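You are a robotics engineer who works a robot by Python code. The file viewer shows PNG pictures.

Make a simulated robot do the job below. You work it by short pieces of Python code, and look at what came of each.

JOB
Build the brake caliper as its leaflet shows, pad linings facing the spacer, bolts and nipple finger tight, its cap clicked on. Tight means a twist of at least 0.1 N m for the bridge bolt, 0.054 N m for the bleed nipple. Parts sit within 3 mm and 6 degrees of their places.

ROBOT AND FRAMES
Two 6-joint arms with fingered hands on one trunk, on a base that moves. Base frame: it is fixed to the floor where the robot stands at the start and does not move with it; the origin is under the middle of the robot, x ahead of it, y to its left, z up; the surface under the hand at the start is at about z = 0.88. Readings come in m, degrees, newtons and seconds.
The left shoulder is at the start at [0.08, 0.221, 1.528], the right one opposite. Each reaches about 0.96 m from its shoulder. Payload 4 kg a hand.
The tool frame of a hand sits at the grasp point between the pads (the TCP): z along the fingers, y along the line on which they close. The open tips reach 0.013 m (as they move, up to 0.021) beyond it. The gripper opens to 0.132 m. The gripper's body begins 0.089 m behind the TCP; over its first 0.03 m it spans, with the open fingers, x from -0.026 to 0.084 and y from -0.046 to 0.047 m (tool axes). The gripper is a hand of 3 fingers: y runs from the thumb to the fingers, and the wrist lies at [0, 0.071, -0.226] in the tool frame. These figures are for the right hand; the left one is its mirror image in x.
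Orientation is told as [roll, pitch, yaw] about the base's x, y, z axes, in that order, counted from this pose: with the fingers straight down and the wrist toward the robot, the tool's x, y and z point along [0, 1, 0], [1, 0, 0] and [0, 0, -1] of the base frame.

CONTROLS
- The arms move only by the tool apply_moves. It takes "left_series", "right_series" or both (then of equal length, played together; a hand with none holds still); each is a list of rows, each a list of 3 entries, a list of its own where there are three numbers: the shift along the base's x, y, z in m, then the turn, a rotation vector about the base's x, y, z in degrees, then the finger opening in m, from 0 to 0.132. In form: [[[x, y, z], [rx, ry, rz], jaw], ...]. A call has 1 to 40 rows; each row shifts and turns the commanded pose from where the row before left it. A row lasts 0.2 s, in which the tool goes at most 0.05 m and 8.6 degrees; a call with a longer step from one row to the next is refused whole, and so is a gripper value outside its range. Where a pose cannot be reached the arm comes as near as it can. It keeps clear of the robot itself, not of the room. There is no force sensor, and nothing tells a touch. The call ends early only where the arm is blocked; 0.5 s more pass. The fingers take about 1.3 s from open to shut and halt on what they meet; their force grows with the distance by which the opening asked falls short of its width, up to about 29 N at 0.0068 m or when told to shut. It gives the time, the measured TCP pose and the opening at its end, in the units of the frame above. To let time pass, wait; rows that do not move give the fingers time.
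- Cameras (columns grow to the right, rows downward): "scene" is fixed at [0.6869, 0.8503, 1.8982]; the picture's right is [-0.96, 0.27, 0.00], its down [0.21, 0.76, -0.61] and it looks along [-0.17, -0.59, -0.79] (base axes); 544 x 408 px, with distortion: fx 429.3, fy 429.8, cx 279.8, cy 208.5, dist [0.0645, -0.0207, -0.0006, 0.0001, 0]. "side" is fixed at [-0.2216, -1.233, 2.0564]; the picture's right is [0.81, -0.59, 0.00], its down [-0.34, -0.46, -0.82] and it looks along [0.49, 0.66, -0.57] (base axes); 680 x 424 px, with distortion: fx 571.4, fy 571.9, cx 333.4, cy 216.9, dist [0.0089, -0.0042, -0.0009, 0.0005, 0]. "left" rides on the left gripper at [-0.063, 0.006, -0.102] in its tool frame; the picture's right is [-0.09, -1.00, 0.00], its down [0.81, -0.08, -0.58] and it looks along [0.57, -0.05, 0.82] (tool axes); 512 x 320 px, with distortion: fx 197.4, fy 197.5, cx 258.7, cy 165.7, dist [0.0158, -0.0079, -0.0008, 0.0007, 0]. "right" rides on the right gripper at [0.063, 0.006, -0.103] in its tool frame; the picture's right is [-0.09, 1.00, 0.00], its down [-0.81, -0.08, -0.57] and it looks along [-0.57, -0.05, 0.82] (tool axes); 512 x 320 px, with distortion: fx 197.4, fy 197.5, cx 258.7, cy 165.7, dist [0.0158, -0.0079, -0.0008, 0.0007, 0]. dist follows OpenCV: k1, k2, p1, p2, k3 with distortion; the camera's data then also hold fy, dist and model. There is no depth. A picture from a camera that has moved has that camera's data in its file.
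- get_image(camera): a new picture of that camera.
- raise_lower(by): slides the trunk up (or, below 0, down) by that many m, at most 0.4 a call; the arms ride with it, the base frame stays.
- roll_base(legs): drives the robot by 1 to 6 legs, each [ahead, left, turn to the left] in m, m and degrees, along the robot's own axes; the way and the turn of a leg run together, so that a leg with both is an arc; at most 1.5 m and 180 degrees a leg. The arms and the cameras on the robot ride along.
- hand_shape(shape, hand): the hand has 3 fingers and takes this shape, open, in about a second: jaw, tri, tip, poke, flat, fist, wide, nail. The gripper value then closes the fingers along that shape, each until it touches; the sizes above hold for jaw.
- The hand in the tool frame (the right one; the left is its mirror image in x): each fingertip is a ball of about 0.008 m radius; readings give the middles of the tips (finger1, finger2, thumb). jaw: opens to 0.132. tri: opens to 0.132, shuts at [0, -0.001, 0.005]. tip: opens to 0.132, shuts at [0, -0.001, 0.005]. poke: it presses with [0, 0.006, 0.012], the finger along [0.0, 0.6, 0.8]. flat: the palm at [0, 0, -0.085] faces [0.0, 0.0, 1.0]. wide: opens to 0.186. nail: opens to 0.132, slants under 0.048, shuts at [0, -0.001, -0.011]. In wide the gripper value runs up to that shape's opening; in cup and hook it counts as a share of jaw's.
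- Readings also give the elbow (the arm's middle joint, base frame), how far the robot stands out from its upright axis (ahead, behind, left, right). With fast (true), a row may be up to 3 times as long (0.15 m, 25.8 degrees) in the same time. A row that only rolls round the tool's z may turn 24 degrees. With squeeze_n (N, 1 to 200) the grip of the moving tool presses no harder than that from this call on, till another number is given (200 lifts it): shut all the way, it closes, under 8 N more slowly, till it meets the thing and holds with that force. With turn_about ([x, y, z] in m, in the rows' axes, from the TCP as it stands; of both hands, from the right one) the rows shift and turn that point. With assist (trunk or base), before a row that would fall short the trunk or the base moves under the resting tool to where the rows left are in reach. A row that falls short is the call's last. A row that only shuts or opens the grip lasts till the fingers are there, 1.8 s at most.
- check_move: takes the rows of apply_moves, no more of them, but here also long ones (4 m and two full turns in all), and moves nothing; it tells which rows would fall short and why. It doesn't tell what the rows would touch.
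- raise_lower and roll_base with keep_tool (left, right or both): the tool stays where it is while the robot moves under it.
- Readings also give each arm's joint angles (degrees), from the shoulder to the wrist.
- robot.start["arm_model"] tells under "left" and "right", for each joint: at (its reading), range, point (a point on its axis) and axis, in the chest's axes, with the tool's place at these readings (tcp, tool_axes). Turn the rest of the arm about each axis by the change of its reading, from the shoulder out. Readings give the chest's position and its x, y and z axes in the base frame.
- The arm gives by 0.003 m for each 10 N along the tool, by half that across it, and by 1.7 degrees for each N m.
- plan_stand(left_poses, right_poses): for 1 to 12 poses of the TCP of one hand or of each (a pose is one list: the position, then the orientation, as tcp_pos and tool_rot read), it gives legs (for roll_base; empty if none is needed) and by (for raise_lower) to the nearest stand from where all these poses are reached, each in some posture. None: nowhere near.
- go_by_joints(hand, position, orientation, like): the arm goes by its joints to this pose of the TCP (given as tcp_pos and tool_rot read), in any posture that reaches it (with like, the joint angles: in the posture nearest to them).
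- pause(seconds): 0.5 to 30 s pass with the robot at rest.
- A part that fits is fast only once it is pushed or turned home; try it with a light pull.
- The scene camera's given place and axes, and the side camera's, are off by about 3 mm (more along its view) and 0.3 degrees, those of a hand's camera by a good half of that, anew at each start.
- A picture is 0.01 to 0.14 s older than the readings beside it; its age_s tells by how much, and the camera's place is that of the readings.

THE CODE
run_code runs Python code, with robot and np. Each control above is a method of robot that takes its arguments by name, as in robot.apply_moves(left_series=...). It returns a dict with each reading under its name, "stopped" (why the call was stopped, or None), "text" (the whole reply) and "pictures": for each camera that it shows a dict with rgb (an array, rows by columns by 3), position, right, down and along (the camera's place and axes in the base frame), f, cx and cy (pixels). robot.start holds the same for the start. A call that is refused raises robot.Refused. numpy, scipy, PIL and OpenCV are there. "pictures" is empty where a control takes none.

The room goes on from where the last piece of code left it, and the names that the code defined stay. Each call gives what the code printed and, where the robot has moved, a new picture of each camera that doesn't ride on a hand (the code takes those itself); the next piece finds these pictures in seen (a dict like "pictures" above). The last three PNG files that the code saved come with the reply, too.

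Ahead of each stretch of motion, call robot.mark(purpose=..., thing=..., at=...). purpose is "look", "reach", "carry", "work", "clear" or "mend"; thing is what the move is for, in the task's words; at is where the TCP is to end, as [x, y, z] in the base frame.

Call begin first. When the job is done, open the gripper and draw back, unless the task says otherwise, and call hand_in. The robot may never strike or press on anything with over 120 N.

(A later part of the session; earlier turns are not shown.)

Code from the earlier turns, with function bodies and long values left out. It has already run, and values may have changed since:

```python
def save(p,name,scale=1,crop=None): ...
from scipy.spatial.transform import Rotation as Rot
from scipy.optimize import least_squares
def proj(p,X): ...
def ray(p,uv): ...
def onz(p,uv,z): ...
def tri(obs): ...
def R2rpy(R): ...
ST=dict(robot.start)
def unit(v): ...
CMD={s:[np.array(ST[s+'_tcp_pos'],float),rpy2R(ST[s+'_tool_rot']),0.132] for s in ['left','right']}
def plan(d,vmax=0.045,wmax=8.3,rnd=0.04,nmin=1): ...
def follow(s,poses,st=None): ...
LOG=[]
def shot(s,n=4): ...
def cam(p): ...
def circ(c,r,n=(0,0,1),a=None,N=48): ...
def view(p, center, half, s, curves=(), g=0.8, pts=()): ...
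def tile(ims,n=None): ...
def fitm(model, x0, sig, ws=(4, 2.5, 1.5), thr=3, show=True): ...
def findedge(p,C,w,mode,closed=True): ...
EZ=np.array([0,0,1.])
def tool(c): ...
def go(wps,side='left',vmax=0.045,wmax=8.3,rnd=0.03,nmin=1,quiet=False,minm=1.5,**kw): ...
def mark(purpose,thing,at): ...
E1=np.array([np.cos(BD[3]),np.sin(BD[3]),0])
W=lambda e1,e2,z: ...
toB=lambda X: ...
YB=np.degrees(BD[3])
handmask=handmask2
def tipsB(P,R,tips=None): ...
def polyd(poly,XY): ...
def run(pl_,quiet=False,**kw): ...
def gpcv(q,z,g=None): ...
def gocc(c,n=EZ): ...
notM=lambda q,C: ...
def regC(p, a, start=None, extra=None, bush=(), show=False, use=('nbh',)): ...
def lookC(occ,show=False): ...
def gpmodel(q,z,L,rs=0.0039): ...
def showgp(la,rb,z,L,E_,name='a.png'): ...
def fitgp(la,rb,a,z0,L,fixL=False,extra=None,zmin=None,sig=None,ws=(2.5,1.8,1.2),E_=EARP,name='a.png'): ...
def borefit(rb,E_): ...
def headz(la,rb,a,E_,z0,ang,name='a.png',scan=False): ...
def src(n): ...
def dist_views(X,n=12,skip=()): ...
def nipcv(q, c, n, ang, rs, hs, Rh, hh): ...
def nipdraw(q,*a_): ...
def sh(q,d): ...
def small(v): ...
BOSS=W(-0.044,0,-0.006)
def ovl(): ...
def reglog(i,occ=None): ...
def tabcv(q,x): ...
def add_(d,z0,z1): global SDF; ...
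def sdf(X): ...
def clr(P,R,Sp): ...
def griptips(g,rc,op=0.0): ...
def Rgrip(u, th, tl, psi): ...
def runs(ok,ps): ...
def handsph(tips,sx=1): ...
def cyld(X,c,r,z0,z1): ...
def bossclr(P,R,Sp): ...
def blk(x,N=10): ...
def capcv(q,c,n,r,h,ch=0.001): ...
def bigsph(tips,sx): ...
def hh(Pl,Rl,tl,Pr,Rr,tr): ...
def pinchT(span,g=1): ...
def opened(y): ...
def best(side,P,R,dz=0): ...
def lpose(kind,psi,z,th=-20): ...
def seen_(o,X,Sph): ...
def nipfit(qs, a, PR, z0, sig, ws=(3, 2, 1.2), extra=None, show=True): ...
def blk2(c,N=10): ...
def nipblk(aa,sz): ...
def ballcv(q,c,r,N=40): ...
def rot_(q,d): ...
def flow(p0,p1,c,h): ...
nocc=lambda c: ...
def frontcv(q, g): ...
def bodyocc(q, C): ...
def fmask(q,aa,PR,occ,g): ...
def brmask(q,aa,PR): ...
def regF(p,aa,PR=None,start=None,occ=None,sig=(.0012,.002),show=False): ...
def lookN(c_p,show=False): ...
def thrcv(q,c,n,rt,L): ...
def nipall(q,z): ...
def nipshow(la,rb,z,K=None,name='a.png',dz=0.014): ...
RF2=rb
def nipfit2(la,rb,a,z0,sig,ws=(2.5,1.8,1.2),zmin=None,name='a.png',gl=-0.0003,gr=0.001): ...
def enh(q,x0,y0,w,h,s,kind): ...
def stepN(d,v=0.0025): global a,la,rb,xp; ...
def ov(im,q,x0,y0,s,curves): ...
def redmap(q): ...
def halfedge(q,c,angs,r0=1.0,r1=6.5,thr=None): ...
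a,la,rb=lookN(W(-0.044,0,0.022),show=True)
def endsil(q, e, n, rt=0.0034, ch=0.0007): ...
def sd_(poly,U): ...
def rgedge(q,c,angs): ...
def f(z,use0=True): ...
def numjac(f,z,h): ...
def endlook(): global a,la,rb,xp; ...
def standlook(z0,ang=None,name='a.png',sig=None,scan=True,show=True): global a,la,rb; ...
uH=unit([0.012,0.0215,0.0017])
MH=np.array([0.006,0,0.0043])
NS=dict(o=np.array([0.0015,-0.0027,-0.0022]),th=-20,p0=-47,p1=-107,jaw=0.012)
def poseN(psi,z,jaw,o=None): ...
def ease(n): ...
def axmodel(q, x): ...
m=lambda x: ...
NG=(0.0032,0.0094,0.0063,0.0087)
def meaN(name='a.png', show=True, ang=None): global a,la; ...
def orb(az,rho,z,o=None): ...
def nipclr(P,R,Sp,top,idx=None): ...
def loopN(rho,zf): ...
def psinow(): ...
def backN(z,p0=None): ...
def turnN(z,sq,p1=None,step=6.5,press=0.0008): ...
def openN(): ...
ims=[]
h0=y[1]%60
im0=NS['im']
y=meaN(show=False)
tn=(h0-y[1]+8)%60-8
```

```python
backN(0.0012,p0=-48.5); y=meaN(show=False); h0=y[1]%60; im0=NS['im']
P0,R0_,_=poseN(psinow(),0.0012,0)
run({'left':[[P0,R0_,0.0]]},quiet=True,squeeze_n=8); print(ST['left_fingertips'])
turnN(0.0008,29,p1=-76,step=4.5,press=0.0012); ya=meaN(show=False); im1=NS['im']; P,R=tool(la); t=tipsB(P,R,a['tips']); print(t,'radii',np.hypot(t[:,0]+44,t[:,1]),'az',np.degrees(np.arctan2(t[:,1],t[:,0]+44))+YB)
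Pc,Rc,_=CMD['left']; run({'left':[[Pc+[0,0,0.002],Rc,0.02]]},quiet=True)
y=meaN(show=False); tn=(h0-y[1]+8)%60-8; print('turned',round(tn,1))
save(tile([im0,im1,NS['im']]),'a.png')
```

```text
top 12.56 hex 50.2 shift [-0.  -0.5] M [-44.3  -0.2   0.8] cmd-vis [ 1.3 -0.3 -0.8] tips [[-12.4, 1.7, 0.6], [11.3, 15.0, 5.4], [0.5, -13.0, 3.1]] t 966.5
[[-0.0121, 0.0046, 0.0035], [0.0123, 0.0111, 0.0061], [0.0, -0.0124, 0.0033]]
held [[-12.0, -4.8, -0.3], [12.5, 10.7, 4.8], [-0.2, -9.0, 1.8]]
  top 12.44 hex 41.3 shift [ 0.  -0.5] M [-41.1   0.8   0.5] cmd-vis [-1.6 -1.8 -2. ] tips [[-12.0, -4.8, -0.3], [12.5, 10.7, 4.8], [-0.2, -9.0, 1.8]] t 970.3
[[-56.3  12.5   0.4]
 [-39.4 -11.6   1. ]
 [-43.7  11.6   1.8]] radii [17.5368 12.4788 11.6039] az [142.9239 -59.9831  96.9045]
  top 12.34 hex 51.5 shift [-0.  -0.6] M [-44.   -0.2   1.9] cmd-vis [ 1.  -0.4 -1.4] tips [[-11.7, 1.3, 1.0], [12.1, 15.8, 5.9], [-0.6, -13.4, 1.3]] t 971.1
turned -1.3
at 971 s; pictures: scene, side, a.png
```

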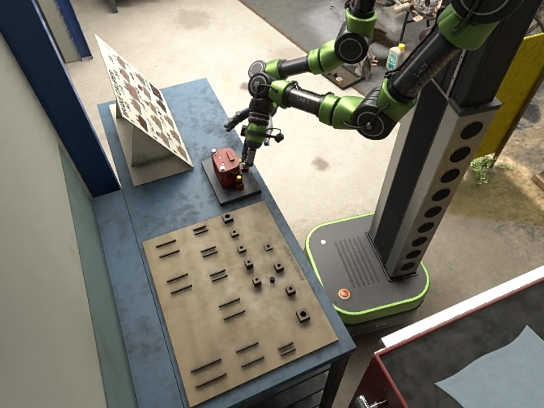

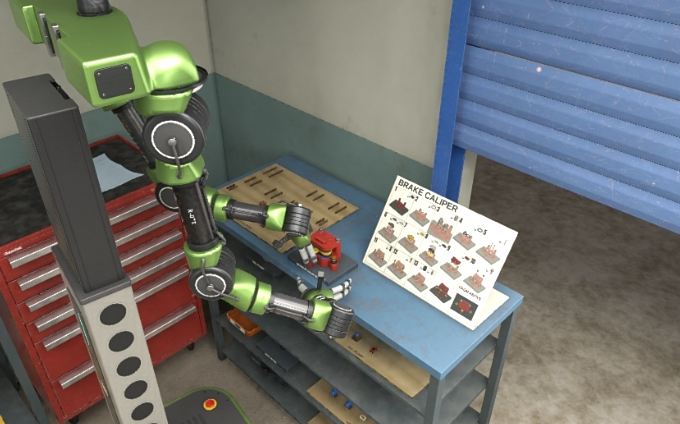

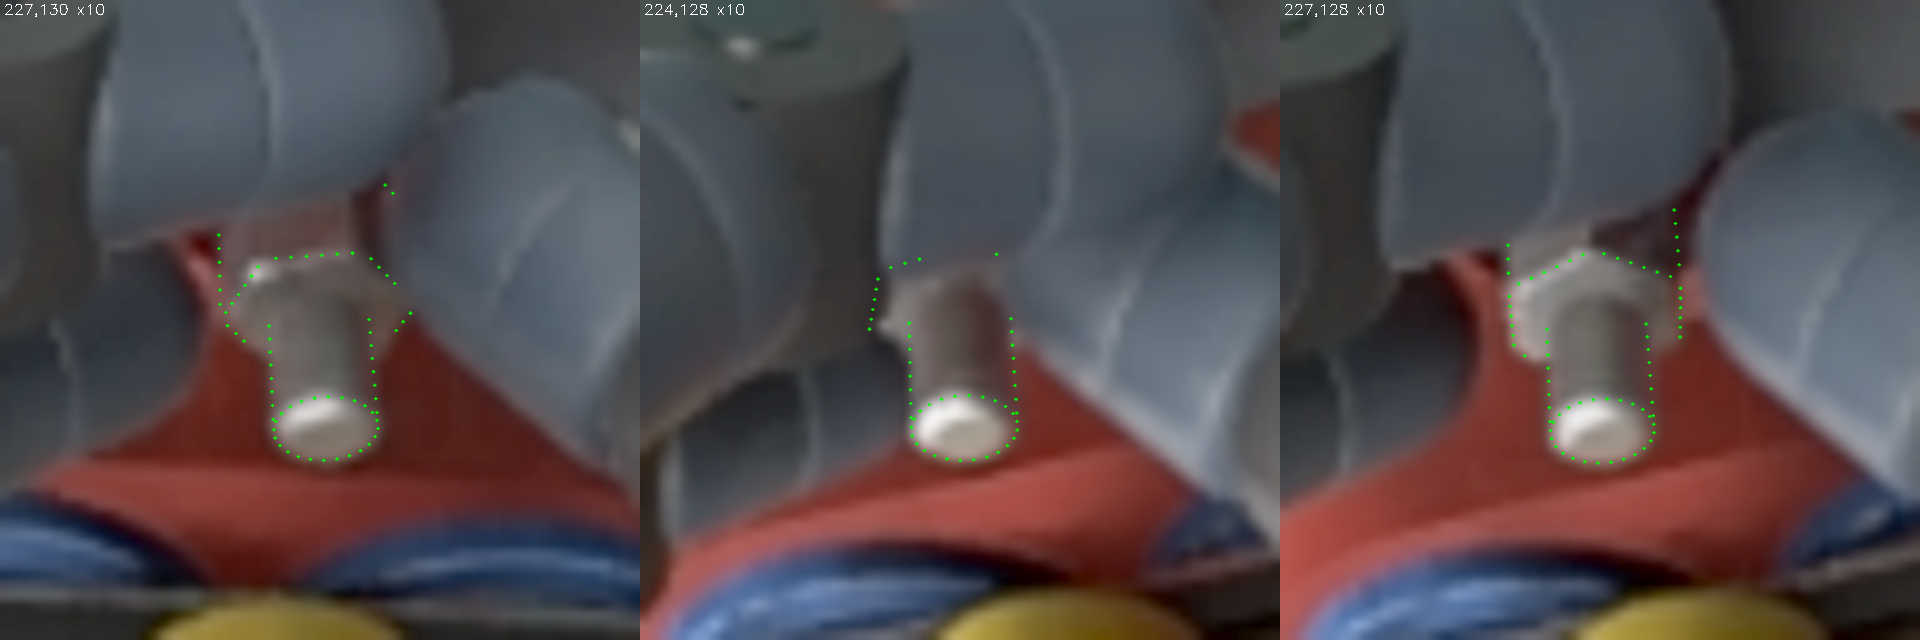

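```python
Pc,Rc,_=CMD['left']
mark('clear','bleed nipple',Pc+[0,0,0.03]-E1*0.012)
wl=[(Pc+[0,0,0.005]-E1*0.001,Rc,0.02,0.004),(Pc+[0,0,0.024]-E1*0.008,Rc,0.02,0.012)]
pp=plan({'left':wl},rnd=0.003); S_=handsph(ST['left_fingertips']); S2=handsph(opened(0.0185))
print([(round(min(clr(l[0]-NS['o'],l[1],s_)[0] for s_ in (S_,S2))*1e3,1),round(min(nipclr(l[0]-NS['o'],l[1],s_,0.0125).min() for s_ in (S_,S2))*1e3,1)) for l in pp['left']])
run(pp)
y=meaN(name='a.png'); NS['top']=y[0]
idc=[14,115,206,597,599,614,580,230]; qc=[cam(LOG[i]) for i in idc]
cen=[(445+(345/8),41+262/8),(193+(720-480)/8,40+246/8),(32+(1122-960)/8,49+243/8),(283+(1700-1440)/8,95+276/8),(281+248/8,90+(731-480)/8),(220+(724-480)/8,153+(745-480)/8),(291+(1211-960)/8,-3+(715-480)/8),(54+(1610-1440)/8,-9+(700-480)/8)]
cen=[np.array(c)-.5 for c in cen]; Xc,res=tri(list(zip(qc,cen))); print(Xc,res)
d0=[]
for q,t in zip(qc,cen): d0+=list(least_squares(lambda d: proj(sh(q,d*1e-3),Xc)[0]-t,[0,0]).x*1e-3)
def capall(q,c,n,r,h,rt): return capcv(q,c,n,r,h)+[(circ(c,rt,n,N=32),True,np.ones(32,bool))]
x0=np.r_[Xc,0.006,0.0125,0.005,d0]; K=[[k for C,cl,k in capall(sh(q,x0[6+2*i:8+2*i]),Xc,EZ,*x0[3:6])] for i,q in enumerate(qc)]
def m(x):
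    o=[]
    for i,q in enumerate(qc):
        q2=sh(q,x[6+2*i:8+2*i]); o+=[(q2,C,'any',cl,k) for (C,cl,_),k in zip(capall(q2,x[:3],EZ,*x[3:6]),K[i])]
    return o
xc,E=fitm(m,x0,[.001,.001,.001,.0005,.002,.0005]+[.001]*16,ws=(3,2,1.2),thr=1.5); print(np.round(xc[:3],4),np.round(xc[3:]*1e3,2)); M=m(xc)
save(tile([view(M[5*i][0],xc[:3]-[0,0,0.006],(30,30),8,[np.vstack([k[1][k[4]] for k in M[5*i:5*i+5]])],g=0.5) for i in range(8)],4),'b.png')
```

```text
[(np.float64(13.5), np.float64(1.9)), (np.float64(13.1), np.float64(4.5)), (np.float64(14.9), np.float64(8.7)), (np.float64(16.9), np.float64(11.8))]
left pos [ 0.5323 -0.0698  0.9563] rot [15.0, 3.7, -105.0] err mm [ 1.5  0.3 -0.3] deg [-0.2  0.1  0.2] open 0.0206 q [-48.8, 14.6, 0.0, 75.8, -44.6, -102.9, -56.6] t 972.5
  top 12.44 hex 55.9 shift [-0.  -0.2] M [-51.7  -0.   24.8] cmd-vis [ 0.8 -0.6 -0.4] tips [[-12.4, 18.3, 5.6], [12.4, 18.2, 4.4], [0.2, -18.0, 4.4]] t 972.5
[0.5625 0.3238 0.9006] [array([ 0.2, -0.5]), array([-0.2, -0.5]), array([-0.4,  0.8]), array([-1. , -1.8]), array([0.6, 0.8]), array([-0.1,  0.2]), array([ 0.7, -0.3]), array([0.9, 1.7])]
n 532 median px 0.17 sd [0.0007 0.0007 0.001  0.0001 0.0002 0.0001 0.0012 0.0008 0.0006 0.0008 0.001  0.0007 0.0007 0.0008 0.0007 0.0008 0.0006 0.0009 0.0008 0.0008 0.0009 0.0008]
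[0.5628 0.3239 0.901 ] [ 6.43 13.65  5.41  0.13 -0.75  0.09 -0.38 -0.16  0.24 -0.67 -1.13  0.31  0.7   0.06 -0.11  1.24 -0.76  0.44  0.7 ]
at 972 s; pictures: scene, side, a.png, b.png
```

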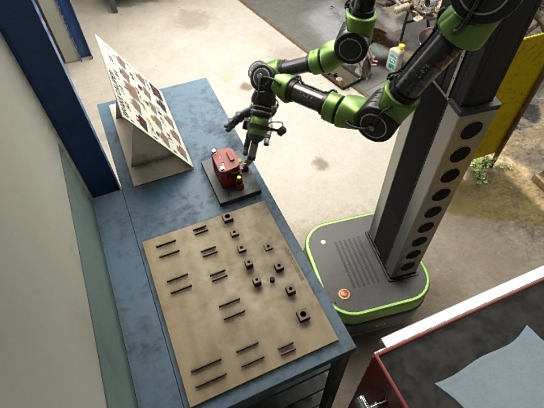

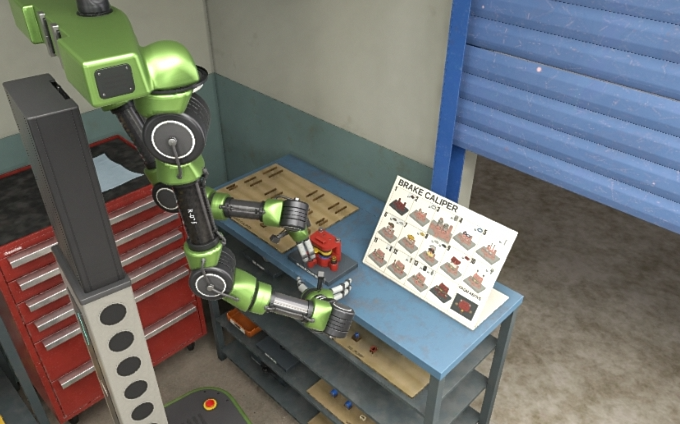

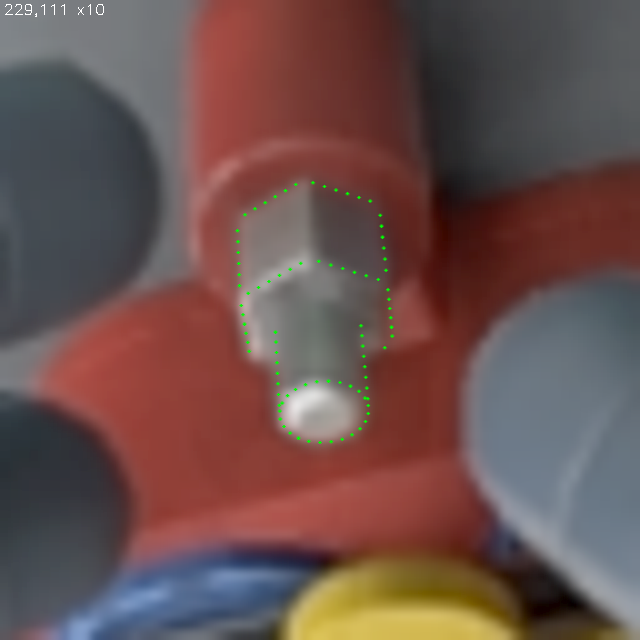

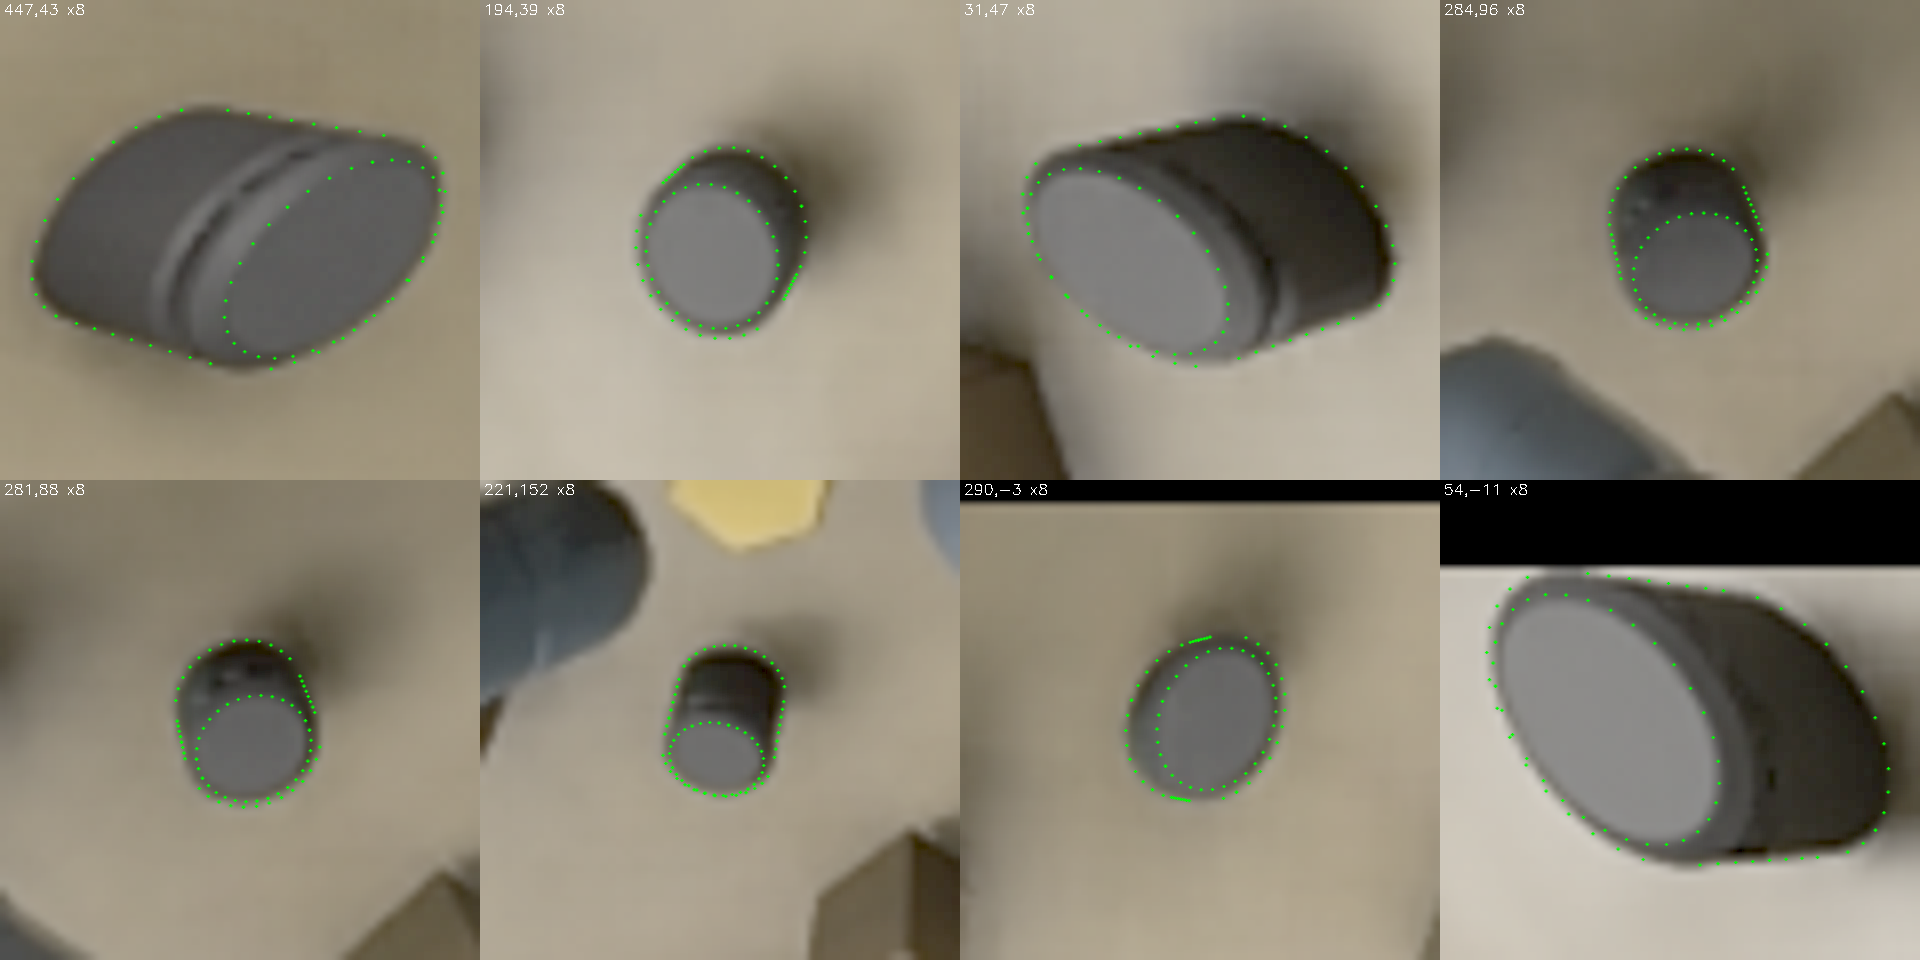

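```python
LL=[x for x in LOG if x['side']=='left'][-13:]
def hexmodel2(q,y):
    c=BOSS+[y[2],y[3],y[0]+0.006]; cs=nipcv(q,c,EZ,y[1],*NG); out=list(cs[:15])
    e1=unit(np.cross([0,1,0],EZ)); e2=np.cross(EZ,e1); h0=c-EZ*NG[1]; V=[NG[2]*(np.cos(np.radians(y[1]+60*i))*e1+np.sin(np.radians(y[1]+60*i))*e2) for i in range(7)]
    vis=[unit(V[i]+V[i+1])@unit((q['position']-h0)*[1,1,0]) for i in range(6)]
    for i in range(6): out.append((h0+V[i]*0.985+np.outer(np.linspace(.12,.85,10),-EZ*NG[3]),False,np.full(10,max(vis[i],vis[i-1])>0.1)))
    return out
ims=[]
for aa in LL:
    q=regF(aa,aa,occ=nocc(W(-0.044,0,0.0125))); PR=tool(q); res=[]
    for an in range(0,60,6):
        y0=np.array([0.0125,an,0,0]); K=[k&handmask(q,C,aa,grow=0.0012,PR=PR) for C,cl,k in hexmodel2(q,y0)]
        m=lambda y:[(q,C,'any',cl,k) for (C,cl,_),k in zip(hexmodel2(q,y),K)]
        y,E=fitm(m,y0,[.0004,6,.0005,.0005],ws=(1.8,1.2),thr=1.0,show=False); M=m(y)
        n_=sum(k.sum() for *_,k in M[3:]); res.append((sum(np.sum(np.minimum(findedge(q,C,0.6,'any',cl)[2],8)*k) for _,C,_,cl,k in M[3:])/max(n_,1),y,n_,np.vstack([k[1][k[4]] for k in M])))
    res.sort(key=lambda r:-r[0]); sc,y,n_,cv=res[0]
    print(aa['i'],'psi %.0f jaw %.3f'%(np.degrees(np.arctan2(*(aa['cmd'][1]@uH)[[1,0]])),aa['cmd'][2]),'top %.2f hex %.1f n %d score %.1f'%(y[0]*1e3,y[1]%60,n_,sc),[round(r[1][1]%60) for r in res[:4]])
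    ims.append(view(q,BOSS+[0,0,0.008],(17,17),11,[cv],g=0.7))
save(tile(ims,5),'a.png')
```

```text
697 psi -63 jaw 0.000 top 12.64 hex 20.9 n 12 score 4.7 [21, 21, 21, 20]
698 psi -93 jaw 0.000 top 12.58 hex 47.2 n 2 score 8.0 [47, 49, 51, 10]
699 psi -93 jaw 0.012 top 12.61 hex 50.4 n 20 score 5.6 [50, 50, 52, 53]
700 psi -50 jaw 0.012 top 12.72 hex 47.1 n 66 score 5.3 [47, 47, 47, 47]
701 psi -96 jaw 0.012 top 12.69 hex 9.6 n 67 score 4.8 [10, 10, 10, 10]
702 psi -50 jaw 0.012 top 12.65 hex 7.0 n 71 score 3.9 [7, 7, 7, 17]
703 psi -96 jaw 0.012 top 13.24 hex 58.4 n 77 score 4.3 [58, 58, 58, 58]
704 psi -49 jaw 0.012 top 12.72 hex 56.2 n 68 score 5.4 [56, 56, 56, 56]
705 psi -73 jaw 0.012 top 12.50 hex 56.7 n 21 score 5.0 [57, 60, 48, 58]
706 psi -49 jaw 0.012 top 12.85 hex 56.3 n 35 score 4.1 [56, 57, 59, 42]
707 psi -76 jaw 0.000 top 12.43 hex 16.8 n 5 score 2.8 [17, 6, 11, 1]
708 psi -76 jaw 0.020 top 12.49 hex 52.4 n 20 score 4.8 [52, 46, 56, 55]
709 psi -76 jaw 0.020 top 12.54 hex 52.7 n 68 score 5.8 [53, 52, 54, 55]
at 972 s; pictures: a.png
```

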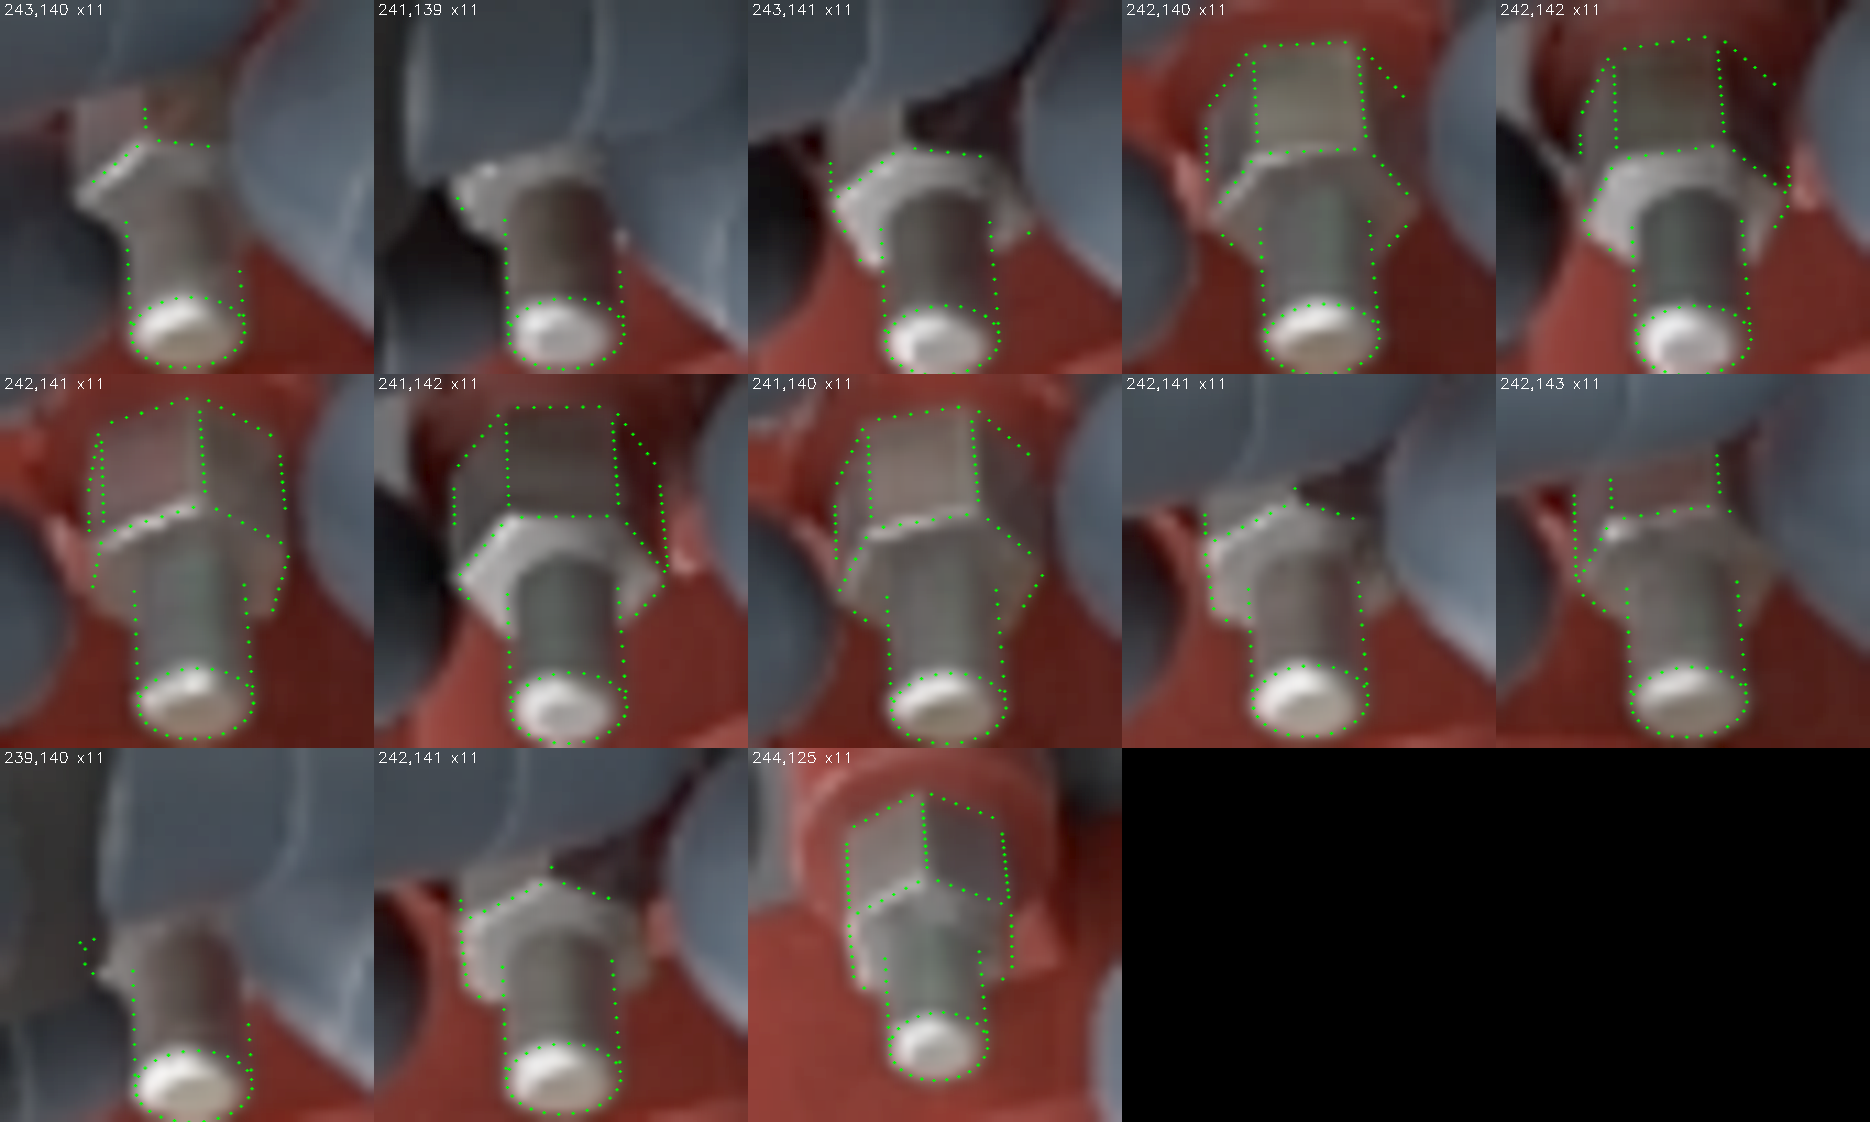

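```python
CT=np.array([0.5628,0.3239,0.9010]); CG=(0.00643,0.0136,0.0054)
tC=[[-0.012,0.0045,0.0038],[0.012,0.0116,0.0052],[0,-0.0116,0.0038]]; MC=np.array([0.006,0,0.0045]); uC=unit([0.012,0.0232,0.0014]); SC=handsph(tC); SCo=handsph(opened(0.0165))
for th in (0,-5):
  for psi in (-52,-58,-64,-70,-76,-82):
    R=Rgrip(uC,th,0,psi); row=[]
    for z in (0.026,0.020,0.0135):
        P=W(-0.044,0,z)-R@MC; b_=bigsph(tC,1); Sw=np.c_[P+b_[:,:3]@R.T,b_[:,3]]
        row.append('clr %.1f/%.1f vis %s'%(clr(P,R,SC)[0]*1e3,clr(P,R,SCo)[0]*1e3,[round(seen_(RF2['position'],W(-0.044,0,z-dz),Sw)*1e3) for dz in (0.010,0.016)]))
    print(th,psi,np.round(R2rpy(R)),row,best('left',P,R)[0])
for psi in (-65,-75,-90):
    R=Rgrip(uC,0,0,psi); print(psi,best('left',CT-R@MC,R))
sc=robot.get_image(camera='scene')['pictures']['scene']
print([np.round(onz(sc,np.array([[u,v]]),0.90)[0],3) for u,v in ((256,283),(279,267),(249,264),(290,291))])
```

```text
0 -52 [  1.  -3. -79.] ['clr 1.7/4.9 vis [2, 6]', 'clr 1.2/4.3 vis [1, 6]', 'clr 1.9/4.7 vis [1, 5]'] 1
0 -58 [  1.  -3. -85.] ['clr 3.0/6.4 vis [4, 8]', 'clr 2.5/5.9 vis [3, 7]', 'clr 3.1/6.3 vis [2, 6]'] 3
0 -64 [  1.  -3. -91.] ['clr 4.3/8.0 vis [5, 6]', 'clr 3.8/7.5 vis [4, 6]', 'clr 4.4/7.8 vis [4, 6]'] 5
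0 -70 [  1.  -3. -97.] ['clr 5.5/9.4 vis [4, 5]', 'clr 5.1/9.0 vis [3, 5]', 'clr 5.6/9.3 vis [3, 5]'] 8
0 -76 [   1.   -3. -103.] ['clr 6.7/10.8 vis [3, 4]', 'clr 6.4/10.5 vis [2, 4]', 'clr 6.8/10.5 vis [2, 4]'] 10
0 -82 [   1.   -3. -109.] ['clr 7.9/9.4 vis [2, 3]', 'clr 7.6/8.2 vis [1, 3]', 'clr 7.6/7.2 vis [1, 3]'] 13
-5 -52 [  6.  -0. -80.] ['clr 1.7/4.8 vis [0, 5]', 'clr 1.2/4.3 vis [-1, 4]', 'clr 1.9/4.8 vis [-1, 3]'] 1
-5 -58 [  6.  -0. -86.] ['clr 3.0/6.4 vis [2, 6]', 'clr 2.5/6.0 vis [1, 5]', 'clr 3.1/6.4 vis [0, 4]'] 3
-5 -64 [  6.  -0. -92.] ['clr 4.3/7.9 vis [4, 7]', 'clr 3.8/7.5 vis [3, 7]', 'clr 4.4/7.9 vis [2, 6]'] 6
-5 -70 [  6.  -0. -98.] ['clr 5.5/9.4 vis [4, 6]', 'clr 5.1/9.1 vis [3, 6]', 'clr 5.6/9.4 vis [3, 6]'] 8
-5 -76 [   6.   -0. -104.] ['clr 6.7/10.8 vis [3, 5]', 'clr 6.4/10.5 vis [2, 5]', 'clr 6.8/10.8 vis [2, 5]'] 11
-5 -82 [   6.   -0. -110.] ['clr 7.9/9.8 vis [2, 4]', 'clr 7.6/9.5 vis [1, 3]', 'clr 8.0/9.3 vis [1, 3]'] 14
-65 (34, [6, 5, 0, 82, -37, -81, -94])
-75 (40, [7, 4, 0, 83, -36, -75, -103])
-90 (49, [9, 2, 0, 86, -31, -66, -118])
[array([0.603, 0.323, 0.9  ]), array([0.533, 0.294, 0.9  ]), array([0.608, 0.263, 0.9  ]), array([0.525, 0.369, 0.9  ])]
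at 972 s; pictures: none, as the robot has not moved
```

```python
Rk=Rgrip(uC,0,0,-31); o=np.array([0.0,-0.001,-0.0015]); Pk=CT-[0,0,0.0034]-Rk@MC+o; print(R2rpy(Rk),best('left',Pk,Rk))
P,R,j=CMD['left']
Rmid=Rot.from_rotvec(0.35*Rot.from_matrix(Rk@R.T).as_rotvec()).as_matrix()@R
wl=[(P+[-0.012,0.03,0.018],R,0.016,0.03),(np.array([0.535,0.14,0.975]),Rmid,0.016),(Pk+[-0.002,-0.015,0.05],Rk,0.016),(Pk+[0,0,0.02],Rk,0.016,0.02)]
pp=plan({'left':wl},rnd=0.02); print(len(pp['left']),follow('left',pp['left'])[0]); S_=handsph(opened(0.0185))
print([round(clr(l[0],l[1],S_)[0]*1e3) for l in pp['left']],[round(nipclr(l[0],l[1],S_,0.0125).min()*1e3) for l in pp['left'][:4]])
assert follow('left',pp['left'])[0]>3 and min(clr(l[0],l[1],S_)[0] for l in pp['left'][:8])>0.008
mark('reach','cap',Pk)
run(pp)
def capfit(qs,a,PR,z0,sig,ws=(3,2,1.2),extra=None):
    cv=lambda q,z:capall(q,z[:3],[z[3],z[4],1],*CG)
    K=[[k&handmask(q,C,a,grow=0.0003,PR=PR)&(extra(q,C) if extra else True) for C,cl,k in cv(q,z0)] for q in qs]
    m=lambda z:[(q,C,'any',cl,k) for q,ks in zip(qs,K) for (C,cl,_),k in zip(cv(q,z),ks)]
    z,E=fitm(m,z0,sig,ws=ws,thr=1.5); M=m(z)
    return z,[np.vstack([k[1][k[4]] for k in M if k[0] is q]) for q in qs]
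a=shot('left',8); q=cam(a); P,R=tool(a)
zk,cv=capfit([q],a,(P,R),np.r_[CT,0,0],[.002,.002,.0002,1e-4,1e-4],ws=(4,3,2,1.2)); print(zk,'cmd-vis',np.round((CMD['left'][0]-P)*1e3,1),a['tcp'][0],P)
dn=zk[:3]-[0,0,0.0034]-(P+R@MC)
ft=[circ(P+dn+R@np.array(t)-[0,0,0.0],0.0075,N=24) for t in opened(0.0165)]
save(tile([view(q,zk[:3]-[0,0,0.006],(110,90),6,cv+[np.vstack(ft)],g=0.7)]),'a.png')
```

```text
[  1.4106  -2.7248 -58.3834] (15, [6, 11, 0, 73, -34, -100, -65])
14 7.265840101522457
[18, 22, 29, 33, 54, 59, 57, 53, 49, 44, 39, 26, 13, 8] [13, 19, 44, 72]
left pos [0.5587 0.3196 0.9221] rot [1.3, -2.4, -58.3] err mm [ 1.2 -0.3  1.7] deg [0.2 0.3 0.1] open 0.0174 q [5.8, 10.5, 0.0, 78.3, -34.8, -103.5, -67.3] t 976.2
n 66 median px 0.12 sd [0.0002 0.0002 0.0004 0.0002 0.0002]
[ 0.5629  0.3242  0.901   0.     -0.    ] cmd-vis [-0.8 -1.5 -0.9] [0.5587 0.3196 0.9221] [0.5582 0.3214 0.9214]
at 976 s; pictures: scene, side, a.png
```

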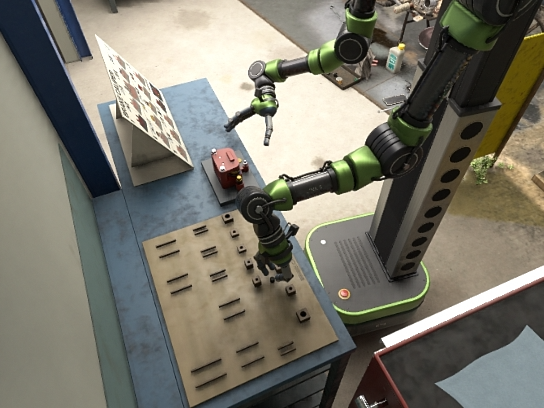

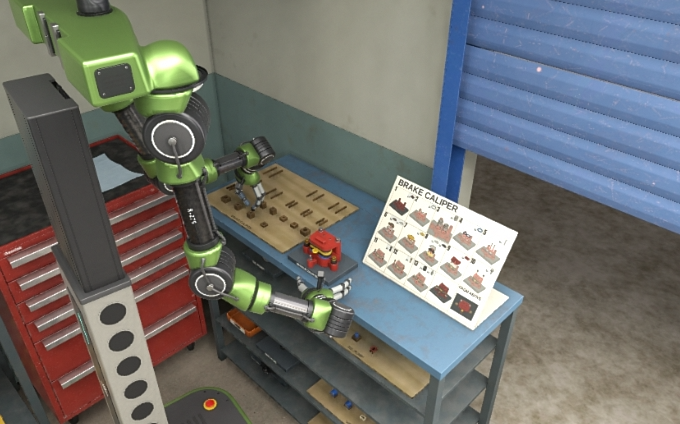

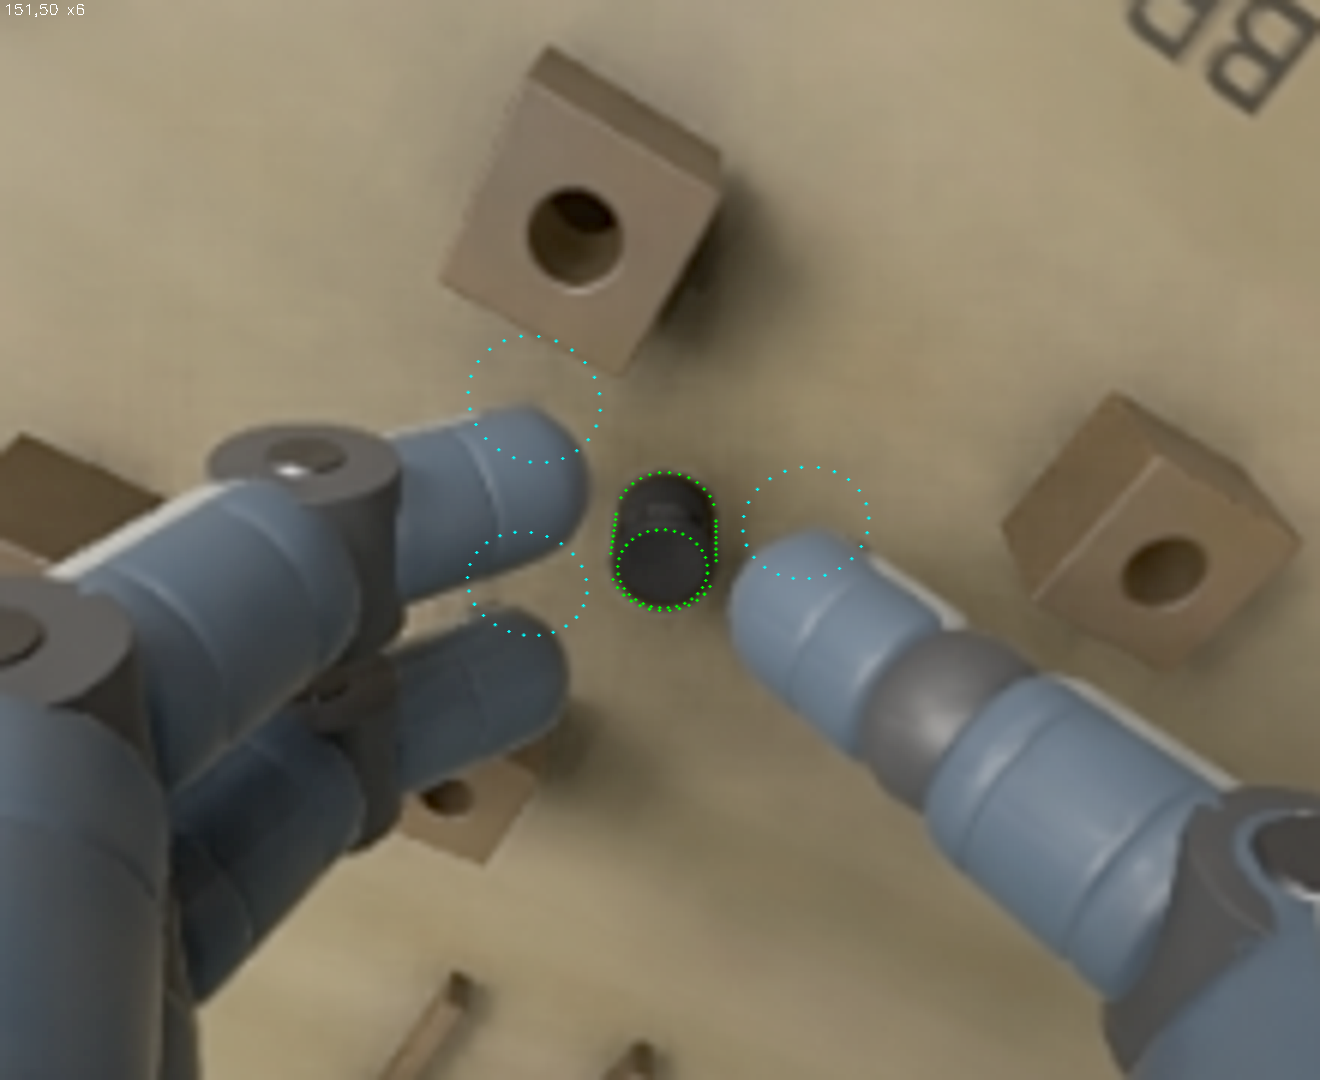

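```python
pxx=lambda u,v:np.array([151+u/6-.5,50+v/6-.5])
def hgt(top,bot):
    B_=onz(q,pxx(*bot)[None],0.8874)[0]; v=ray(q,pxx(*top)[None])[0]; o_=q['position']; s=((B_-o_)[:2]@v[:2])/(v[:2]@v[:2]); return (o_+s*v)[2]
zA=hgt((530,78),(548,45)); zC=hgt((1160,457),(1115,392)); print(zA,zC,hgt((1033,600),(1001,524)))
SA=onz(q,np.array([pxx(*p) for p in((530,78),(722,192),(620,377),(440,282))]),zA)[:,:2]; SCc=onz(q,np.array([pxx(*p) for p in((1160,457),(1300,540),(1166,672),(1033,600))]),zC)[:,:2]
SBb=onz(q,np.array([pxx(*p) for p in((535,795),(483,865),(375,825),(425,745))]),0.9035)[:,:2]; print(SA.round(4),SBb.round(4))
def boxclr(P,R,Sp,pl,z1):
    X=P+Sp[:,:3]@R.T; d=polyd(pl,X[:,:2]); dz=X[:,2]-z1
    return (np.where((d<0)&(dz<0),np.maximum(d,dz),np.hypot(np.maximum(d,0),np.maximum(dz,0)))-Sp[:,3]).min()
for S_ in (handsph(a['tips']),SC): print([round(boxclr(P+dn,R,S_,pl,z1)*1e3,1) for pl,z1 in ((SA,zA),(SBb,0.9035),(SCc,zC))])
print(polyd(SA,SA.mean(0)[None]),polyd(SBb,SBb.mean(0)[None]),polyd(SCc,SCc.mean(0)[None]))
```

```text
0.9049940575269261 0.9052874078038966 0.9059669724056806
[[0.5278 0.2823]
 [0.5247 0.3022]
 [0.5454 0.3053]
 [0.5486 0.2852]] [[0.6005 0.3312]
 [0.6163 0.3328]
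 [0.6194 0.3168]
 [0.6025 0.315 ]]
[np.float64(1.7), np.float64(15.8), np.float64(8.3)]
[np.float64(-0.7), np.float64(15.8), np.float64(11.8)]
[-0.0101] [-0.0081] [-0.01]
at 976 s; pictures: none, as the robot has not moved
```

```python
P0,R0,j0=CMD['left']; print(P0,j0,ST['left_opening'],ST['left_fingertips'])
a=shot('left',8); Pt,Rt=tool(cam(a)) if False else tool(a)
print('tool seen',Pt,'CMD-seen',(P0-Pt)*1e3)
tgt=np.array([zk[0],zk[1],zk[2]-0.0034])
for psi in (-31,-25,-20,-15,-10,-5):
    R=Rgrip(uC,0,0,psi); Pv=tgt-R@MC
    Pc=Pv+(P0-Pt)
    print(psi,np.round(Pv,4),[ (round(boxclr(Pv,R,S,SA,zA)*1e3,1)) for S in (SCo,SC)],best('left',Pc,R), 'nail z',((Pv+SCo[:,:3]@R.T)[:,2]-SCo[:,3]).min()-0.8874)
print(type(SBb),type(SCc)); print(SA,zA)
from PIL import Image
Image.fromarray(a['rgb']).resize((1536,960),Image.LANCZOS).save('l.png')
```

```text
[0.5575 0.3199 0.9204] 0.016 0.0174 [[-0.0124, 0.0146, 0.0046], [0.0116, 0.0157, 0.0049], [-0.0005, -0.0176, 0.0038]]
tool seen [0.5582 0.3214 0.9214] CMD-seen [-0.756  -1.5002 -0.9248]
-31 [0.5576 0.3212 0.902 ] [np.float64(2.7), np.float64(-0.8)] (15, [6, 11, 0, 73, -34, -100, -65]) nail z -0.00028927452781501994
-25 [0.5579 0.3206 0.902 ] [np.float64(5.1), np.float64(0.1)] (13, [6, 12, 0, 72, -33, -102, -60]) nail z -0.00028927452781501994
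-20 [0.5583 0.3202 0.902 ] [np.float64(7.1), np.float64(0.8)] (10, [7, 13, 0, 71, -31, -105, -56]) nail z -0.00028927452781501994
-15 [0.5586 0.3198 0.902 ] [np.float64(9.2), np.float64(1.8)] (8, [7, 14, 0, 70, -29, -107, -52]) nail z -0.00028927452781501994
-10 [0.559  0.3195 0.902 ] [np.float64(11.3), np.float64(3.0)] (6, [7, 15, 0, 68, -28, -109, -47]) nail z -0.00028927452781501994
-5 [0.5595 0.3191 0.902 ] [np.float64(13.5), np.float64(4.4)] (4, [8, 16, 0, 67, -25, -111, -43]) nail z -0.00028927452781501994
<class 'numpy.ndarray'> <class 'numpy.ndarray'>
[[0.5278 0.2823]
 [0.5247 0.3022]
 [0.5454 0.3053]
 [0.5486 0.2852]] 0.9049940575269261
at 976 s; pictures: l.png
```

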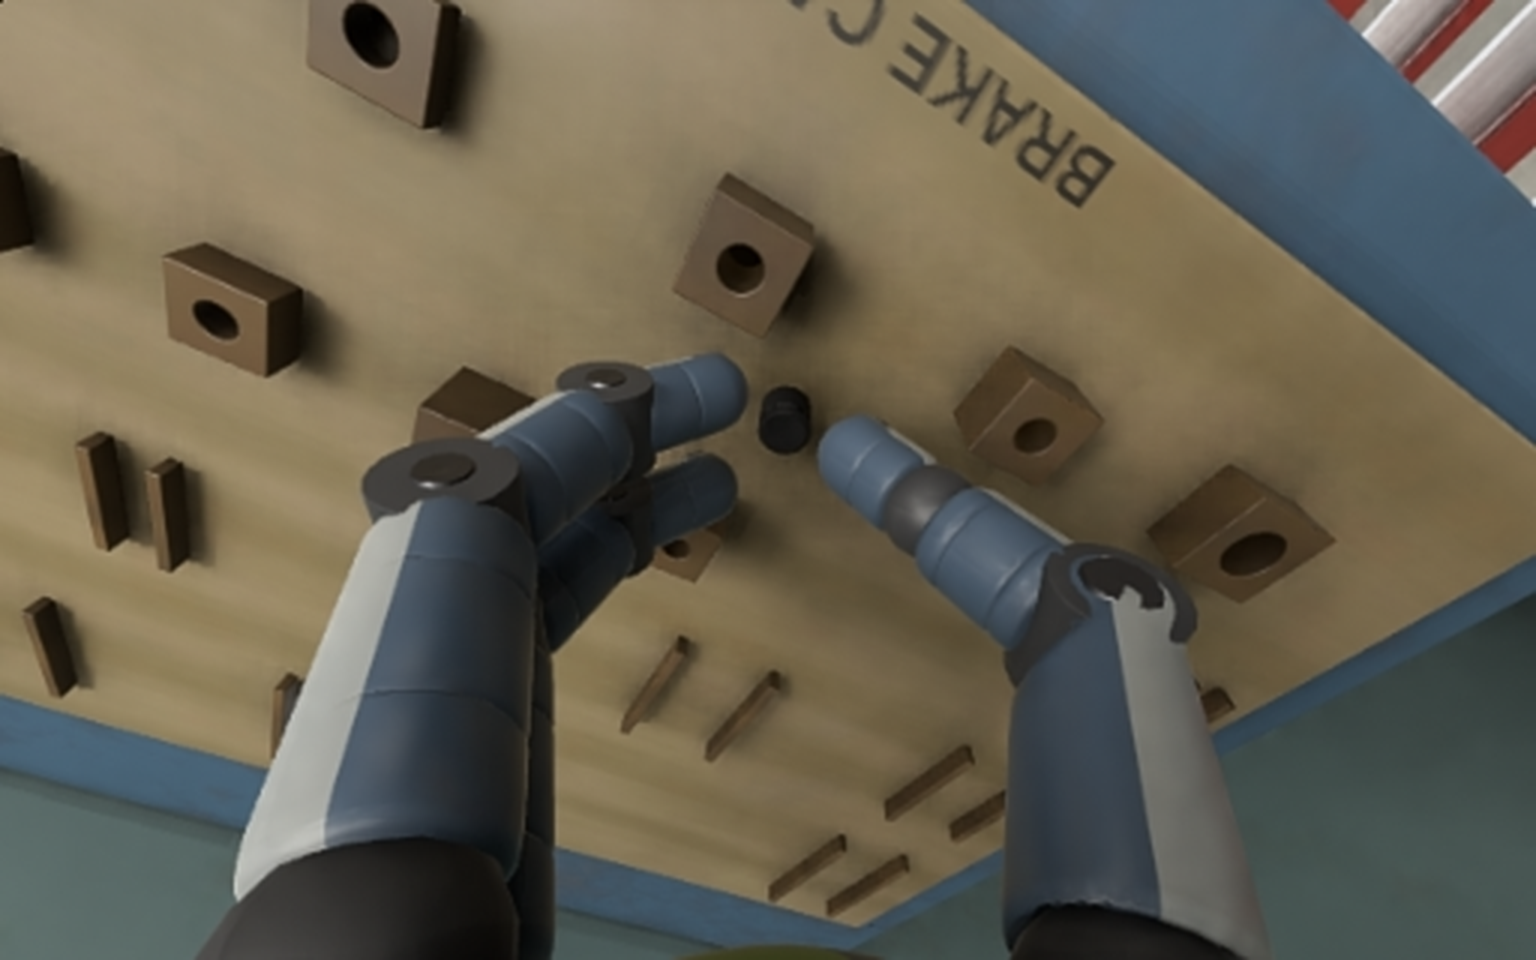

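```python
psi=-16; Rk=Rgrip(uC,0,0,psi); Pv=tgt-Rk@MC; off=P0-Pt
for nm,pl in (('A',SA),('B',SBb),('C',SCc)): print(nm,[round(boxclr(Pv,Rk,S,pl,0.925 if nm!='A' else zA)*1e3,1) for S in (SCo,SC)])
Pg=Pv+off
mark('reach','cap',Pg)
r=go([(Pg+[0,0,0.011],Rk,0.016,0.008),(Pg+[0,0,0.003],Rk,0.016,0.005)],wmax=6,rnd=0.004)
a=shot('left',8); Pt,Rt=tool(a)
z1,pts=capfit([cam(a)],a,tool(a),zk,[.002,.002,.0003,.002,.002])
print(np.round(z1,4),'CMD-seen',(CMD['left'][0]-Pt)*1e3,'cap top in tool',Rt.T@(z1[:3]-Pt)*1e3)
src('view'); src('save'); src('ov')
Image.fromarray(a['rgb']).resize((1536,960),Image.LANCZOS).save('l.png')
```

```text
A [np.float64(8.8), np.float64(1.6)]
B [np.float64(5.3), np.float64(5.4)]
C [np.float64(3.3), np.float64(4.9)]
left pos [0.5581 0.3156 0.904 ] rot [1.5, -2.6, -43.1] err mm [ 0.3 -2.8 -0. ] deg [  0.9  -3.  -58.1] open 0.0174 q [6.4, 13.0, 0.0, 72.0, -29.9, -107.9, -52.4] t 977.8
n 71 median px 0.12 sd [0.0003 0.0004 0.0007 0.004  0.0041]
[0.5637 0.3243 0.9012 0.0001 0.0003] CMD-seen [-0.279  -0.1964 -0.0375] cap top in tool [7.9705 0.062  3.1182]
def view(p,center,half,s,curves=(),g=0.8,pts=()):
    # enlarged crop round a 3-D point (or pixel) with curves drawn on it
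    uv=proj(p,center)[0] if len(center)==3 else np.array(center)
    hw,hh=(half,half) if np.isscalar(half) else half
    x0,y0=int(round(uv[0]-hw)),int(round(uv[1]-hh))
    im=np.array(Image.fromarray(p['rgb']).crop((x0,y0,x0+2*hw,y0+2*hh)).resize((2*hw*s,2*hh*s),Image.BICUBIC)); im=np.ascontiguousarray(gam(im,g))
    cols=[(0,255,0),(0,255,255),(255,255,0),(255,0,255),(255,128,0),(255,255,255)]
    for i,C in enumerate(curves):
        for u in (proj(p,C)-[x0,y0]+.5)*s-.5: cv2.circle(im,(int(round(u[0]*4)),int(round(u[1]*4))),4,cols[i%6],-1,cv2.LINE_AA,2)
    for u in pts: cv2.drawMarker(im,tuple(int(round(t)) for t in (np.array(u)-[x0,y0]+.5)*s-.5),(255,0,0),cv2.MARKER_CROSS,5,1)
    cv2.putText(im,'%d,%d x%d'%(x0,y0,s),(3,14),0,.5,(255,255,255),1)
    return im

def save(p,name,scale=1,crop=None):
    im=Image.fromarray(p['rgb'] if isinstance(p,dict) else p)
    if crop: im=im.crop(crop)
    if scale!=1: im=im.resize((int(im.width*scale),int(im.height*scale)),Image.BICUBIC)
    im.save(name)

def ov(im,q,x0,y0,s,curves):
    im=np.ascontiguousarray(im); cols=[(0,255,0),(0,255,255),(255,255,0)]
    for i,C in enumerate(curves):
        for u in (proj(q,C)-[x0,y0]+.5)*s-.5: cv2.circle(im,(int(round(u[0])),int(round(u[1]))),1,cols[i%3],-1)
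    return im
at 978 s; pictures: scene, side, l.png
```

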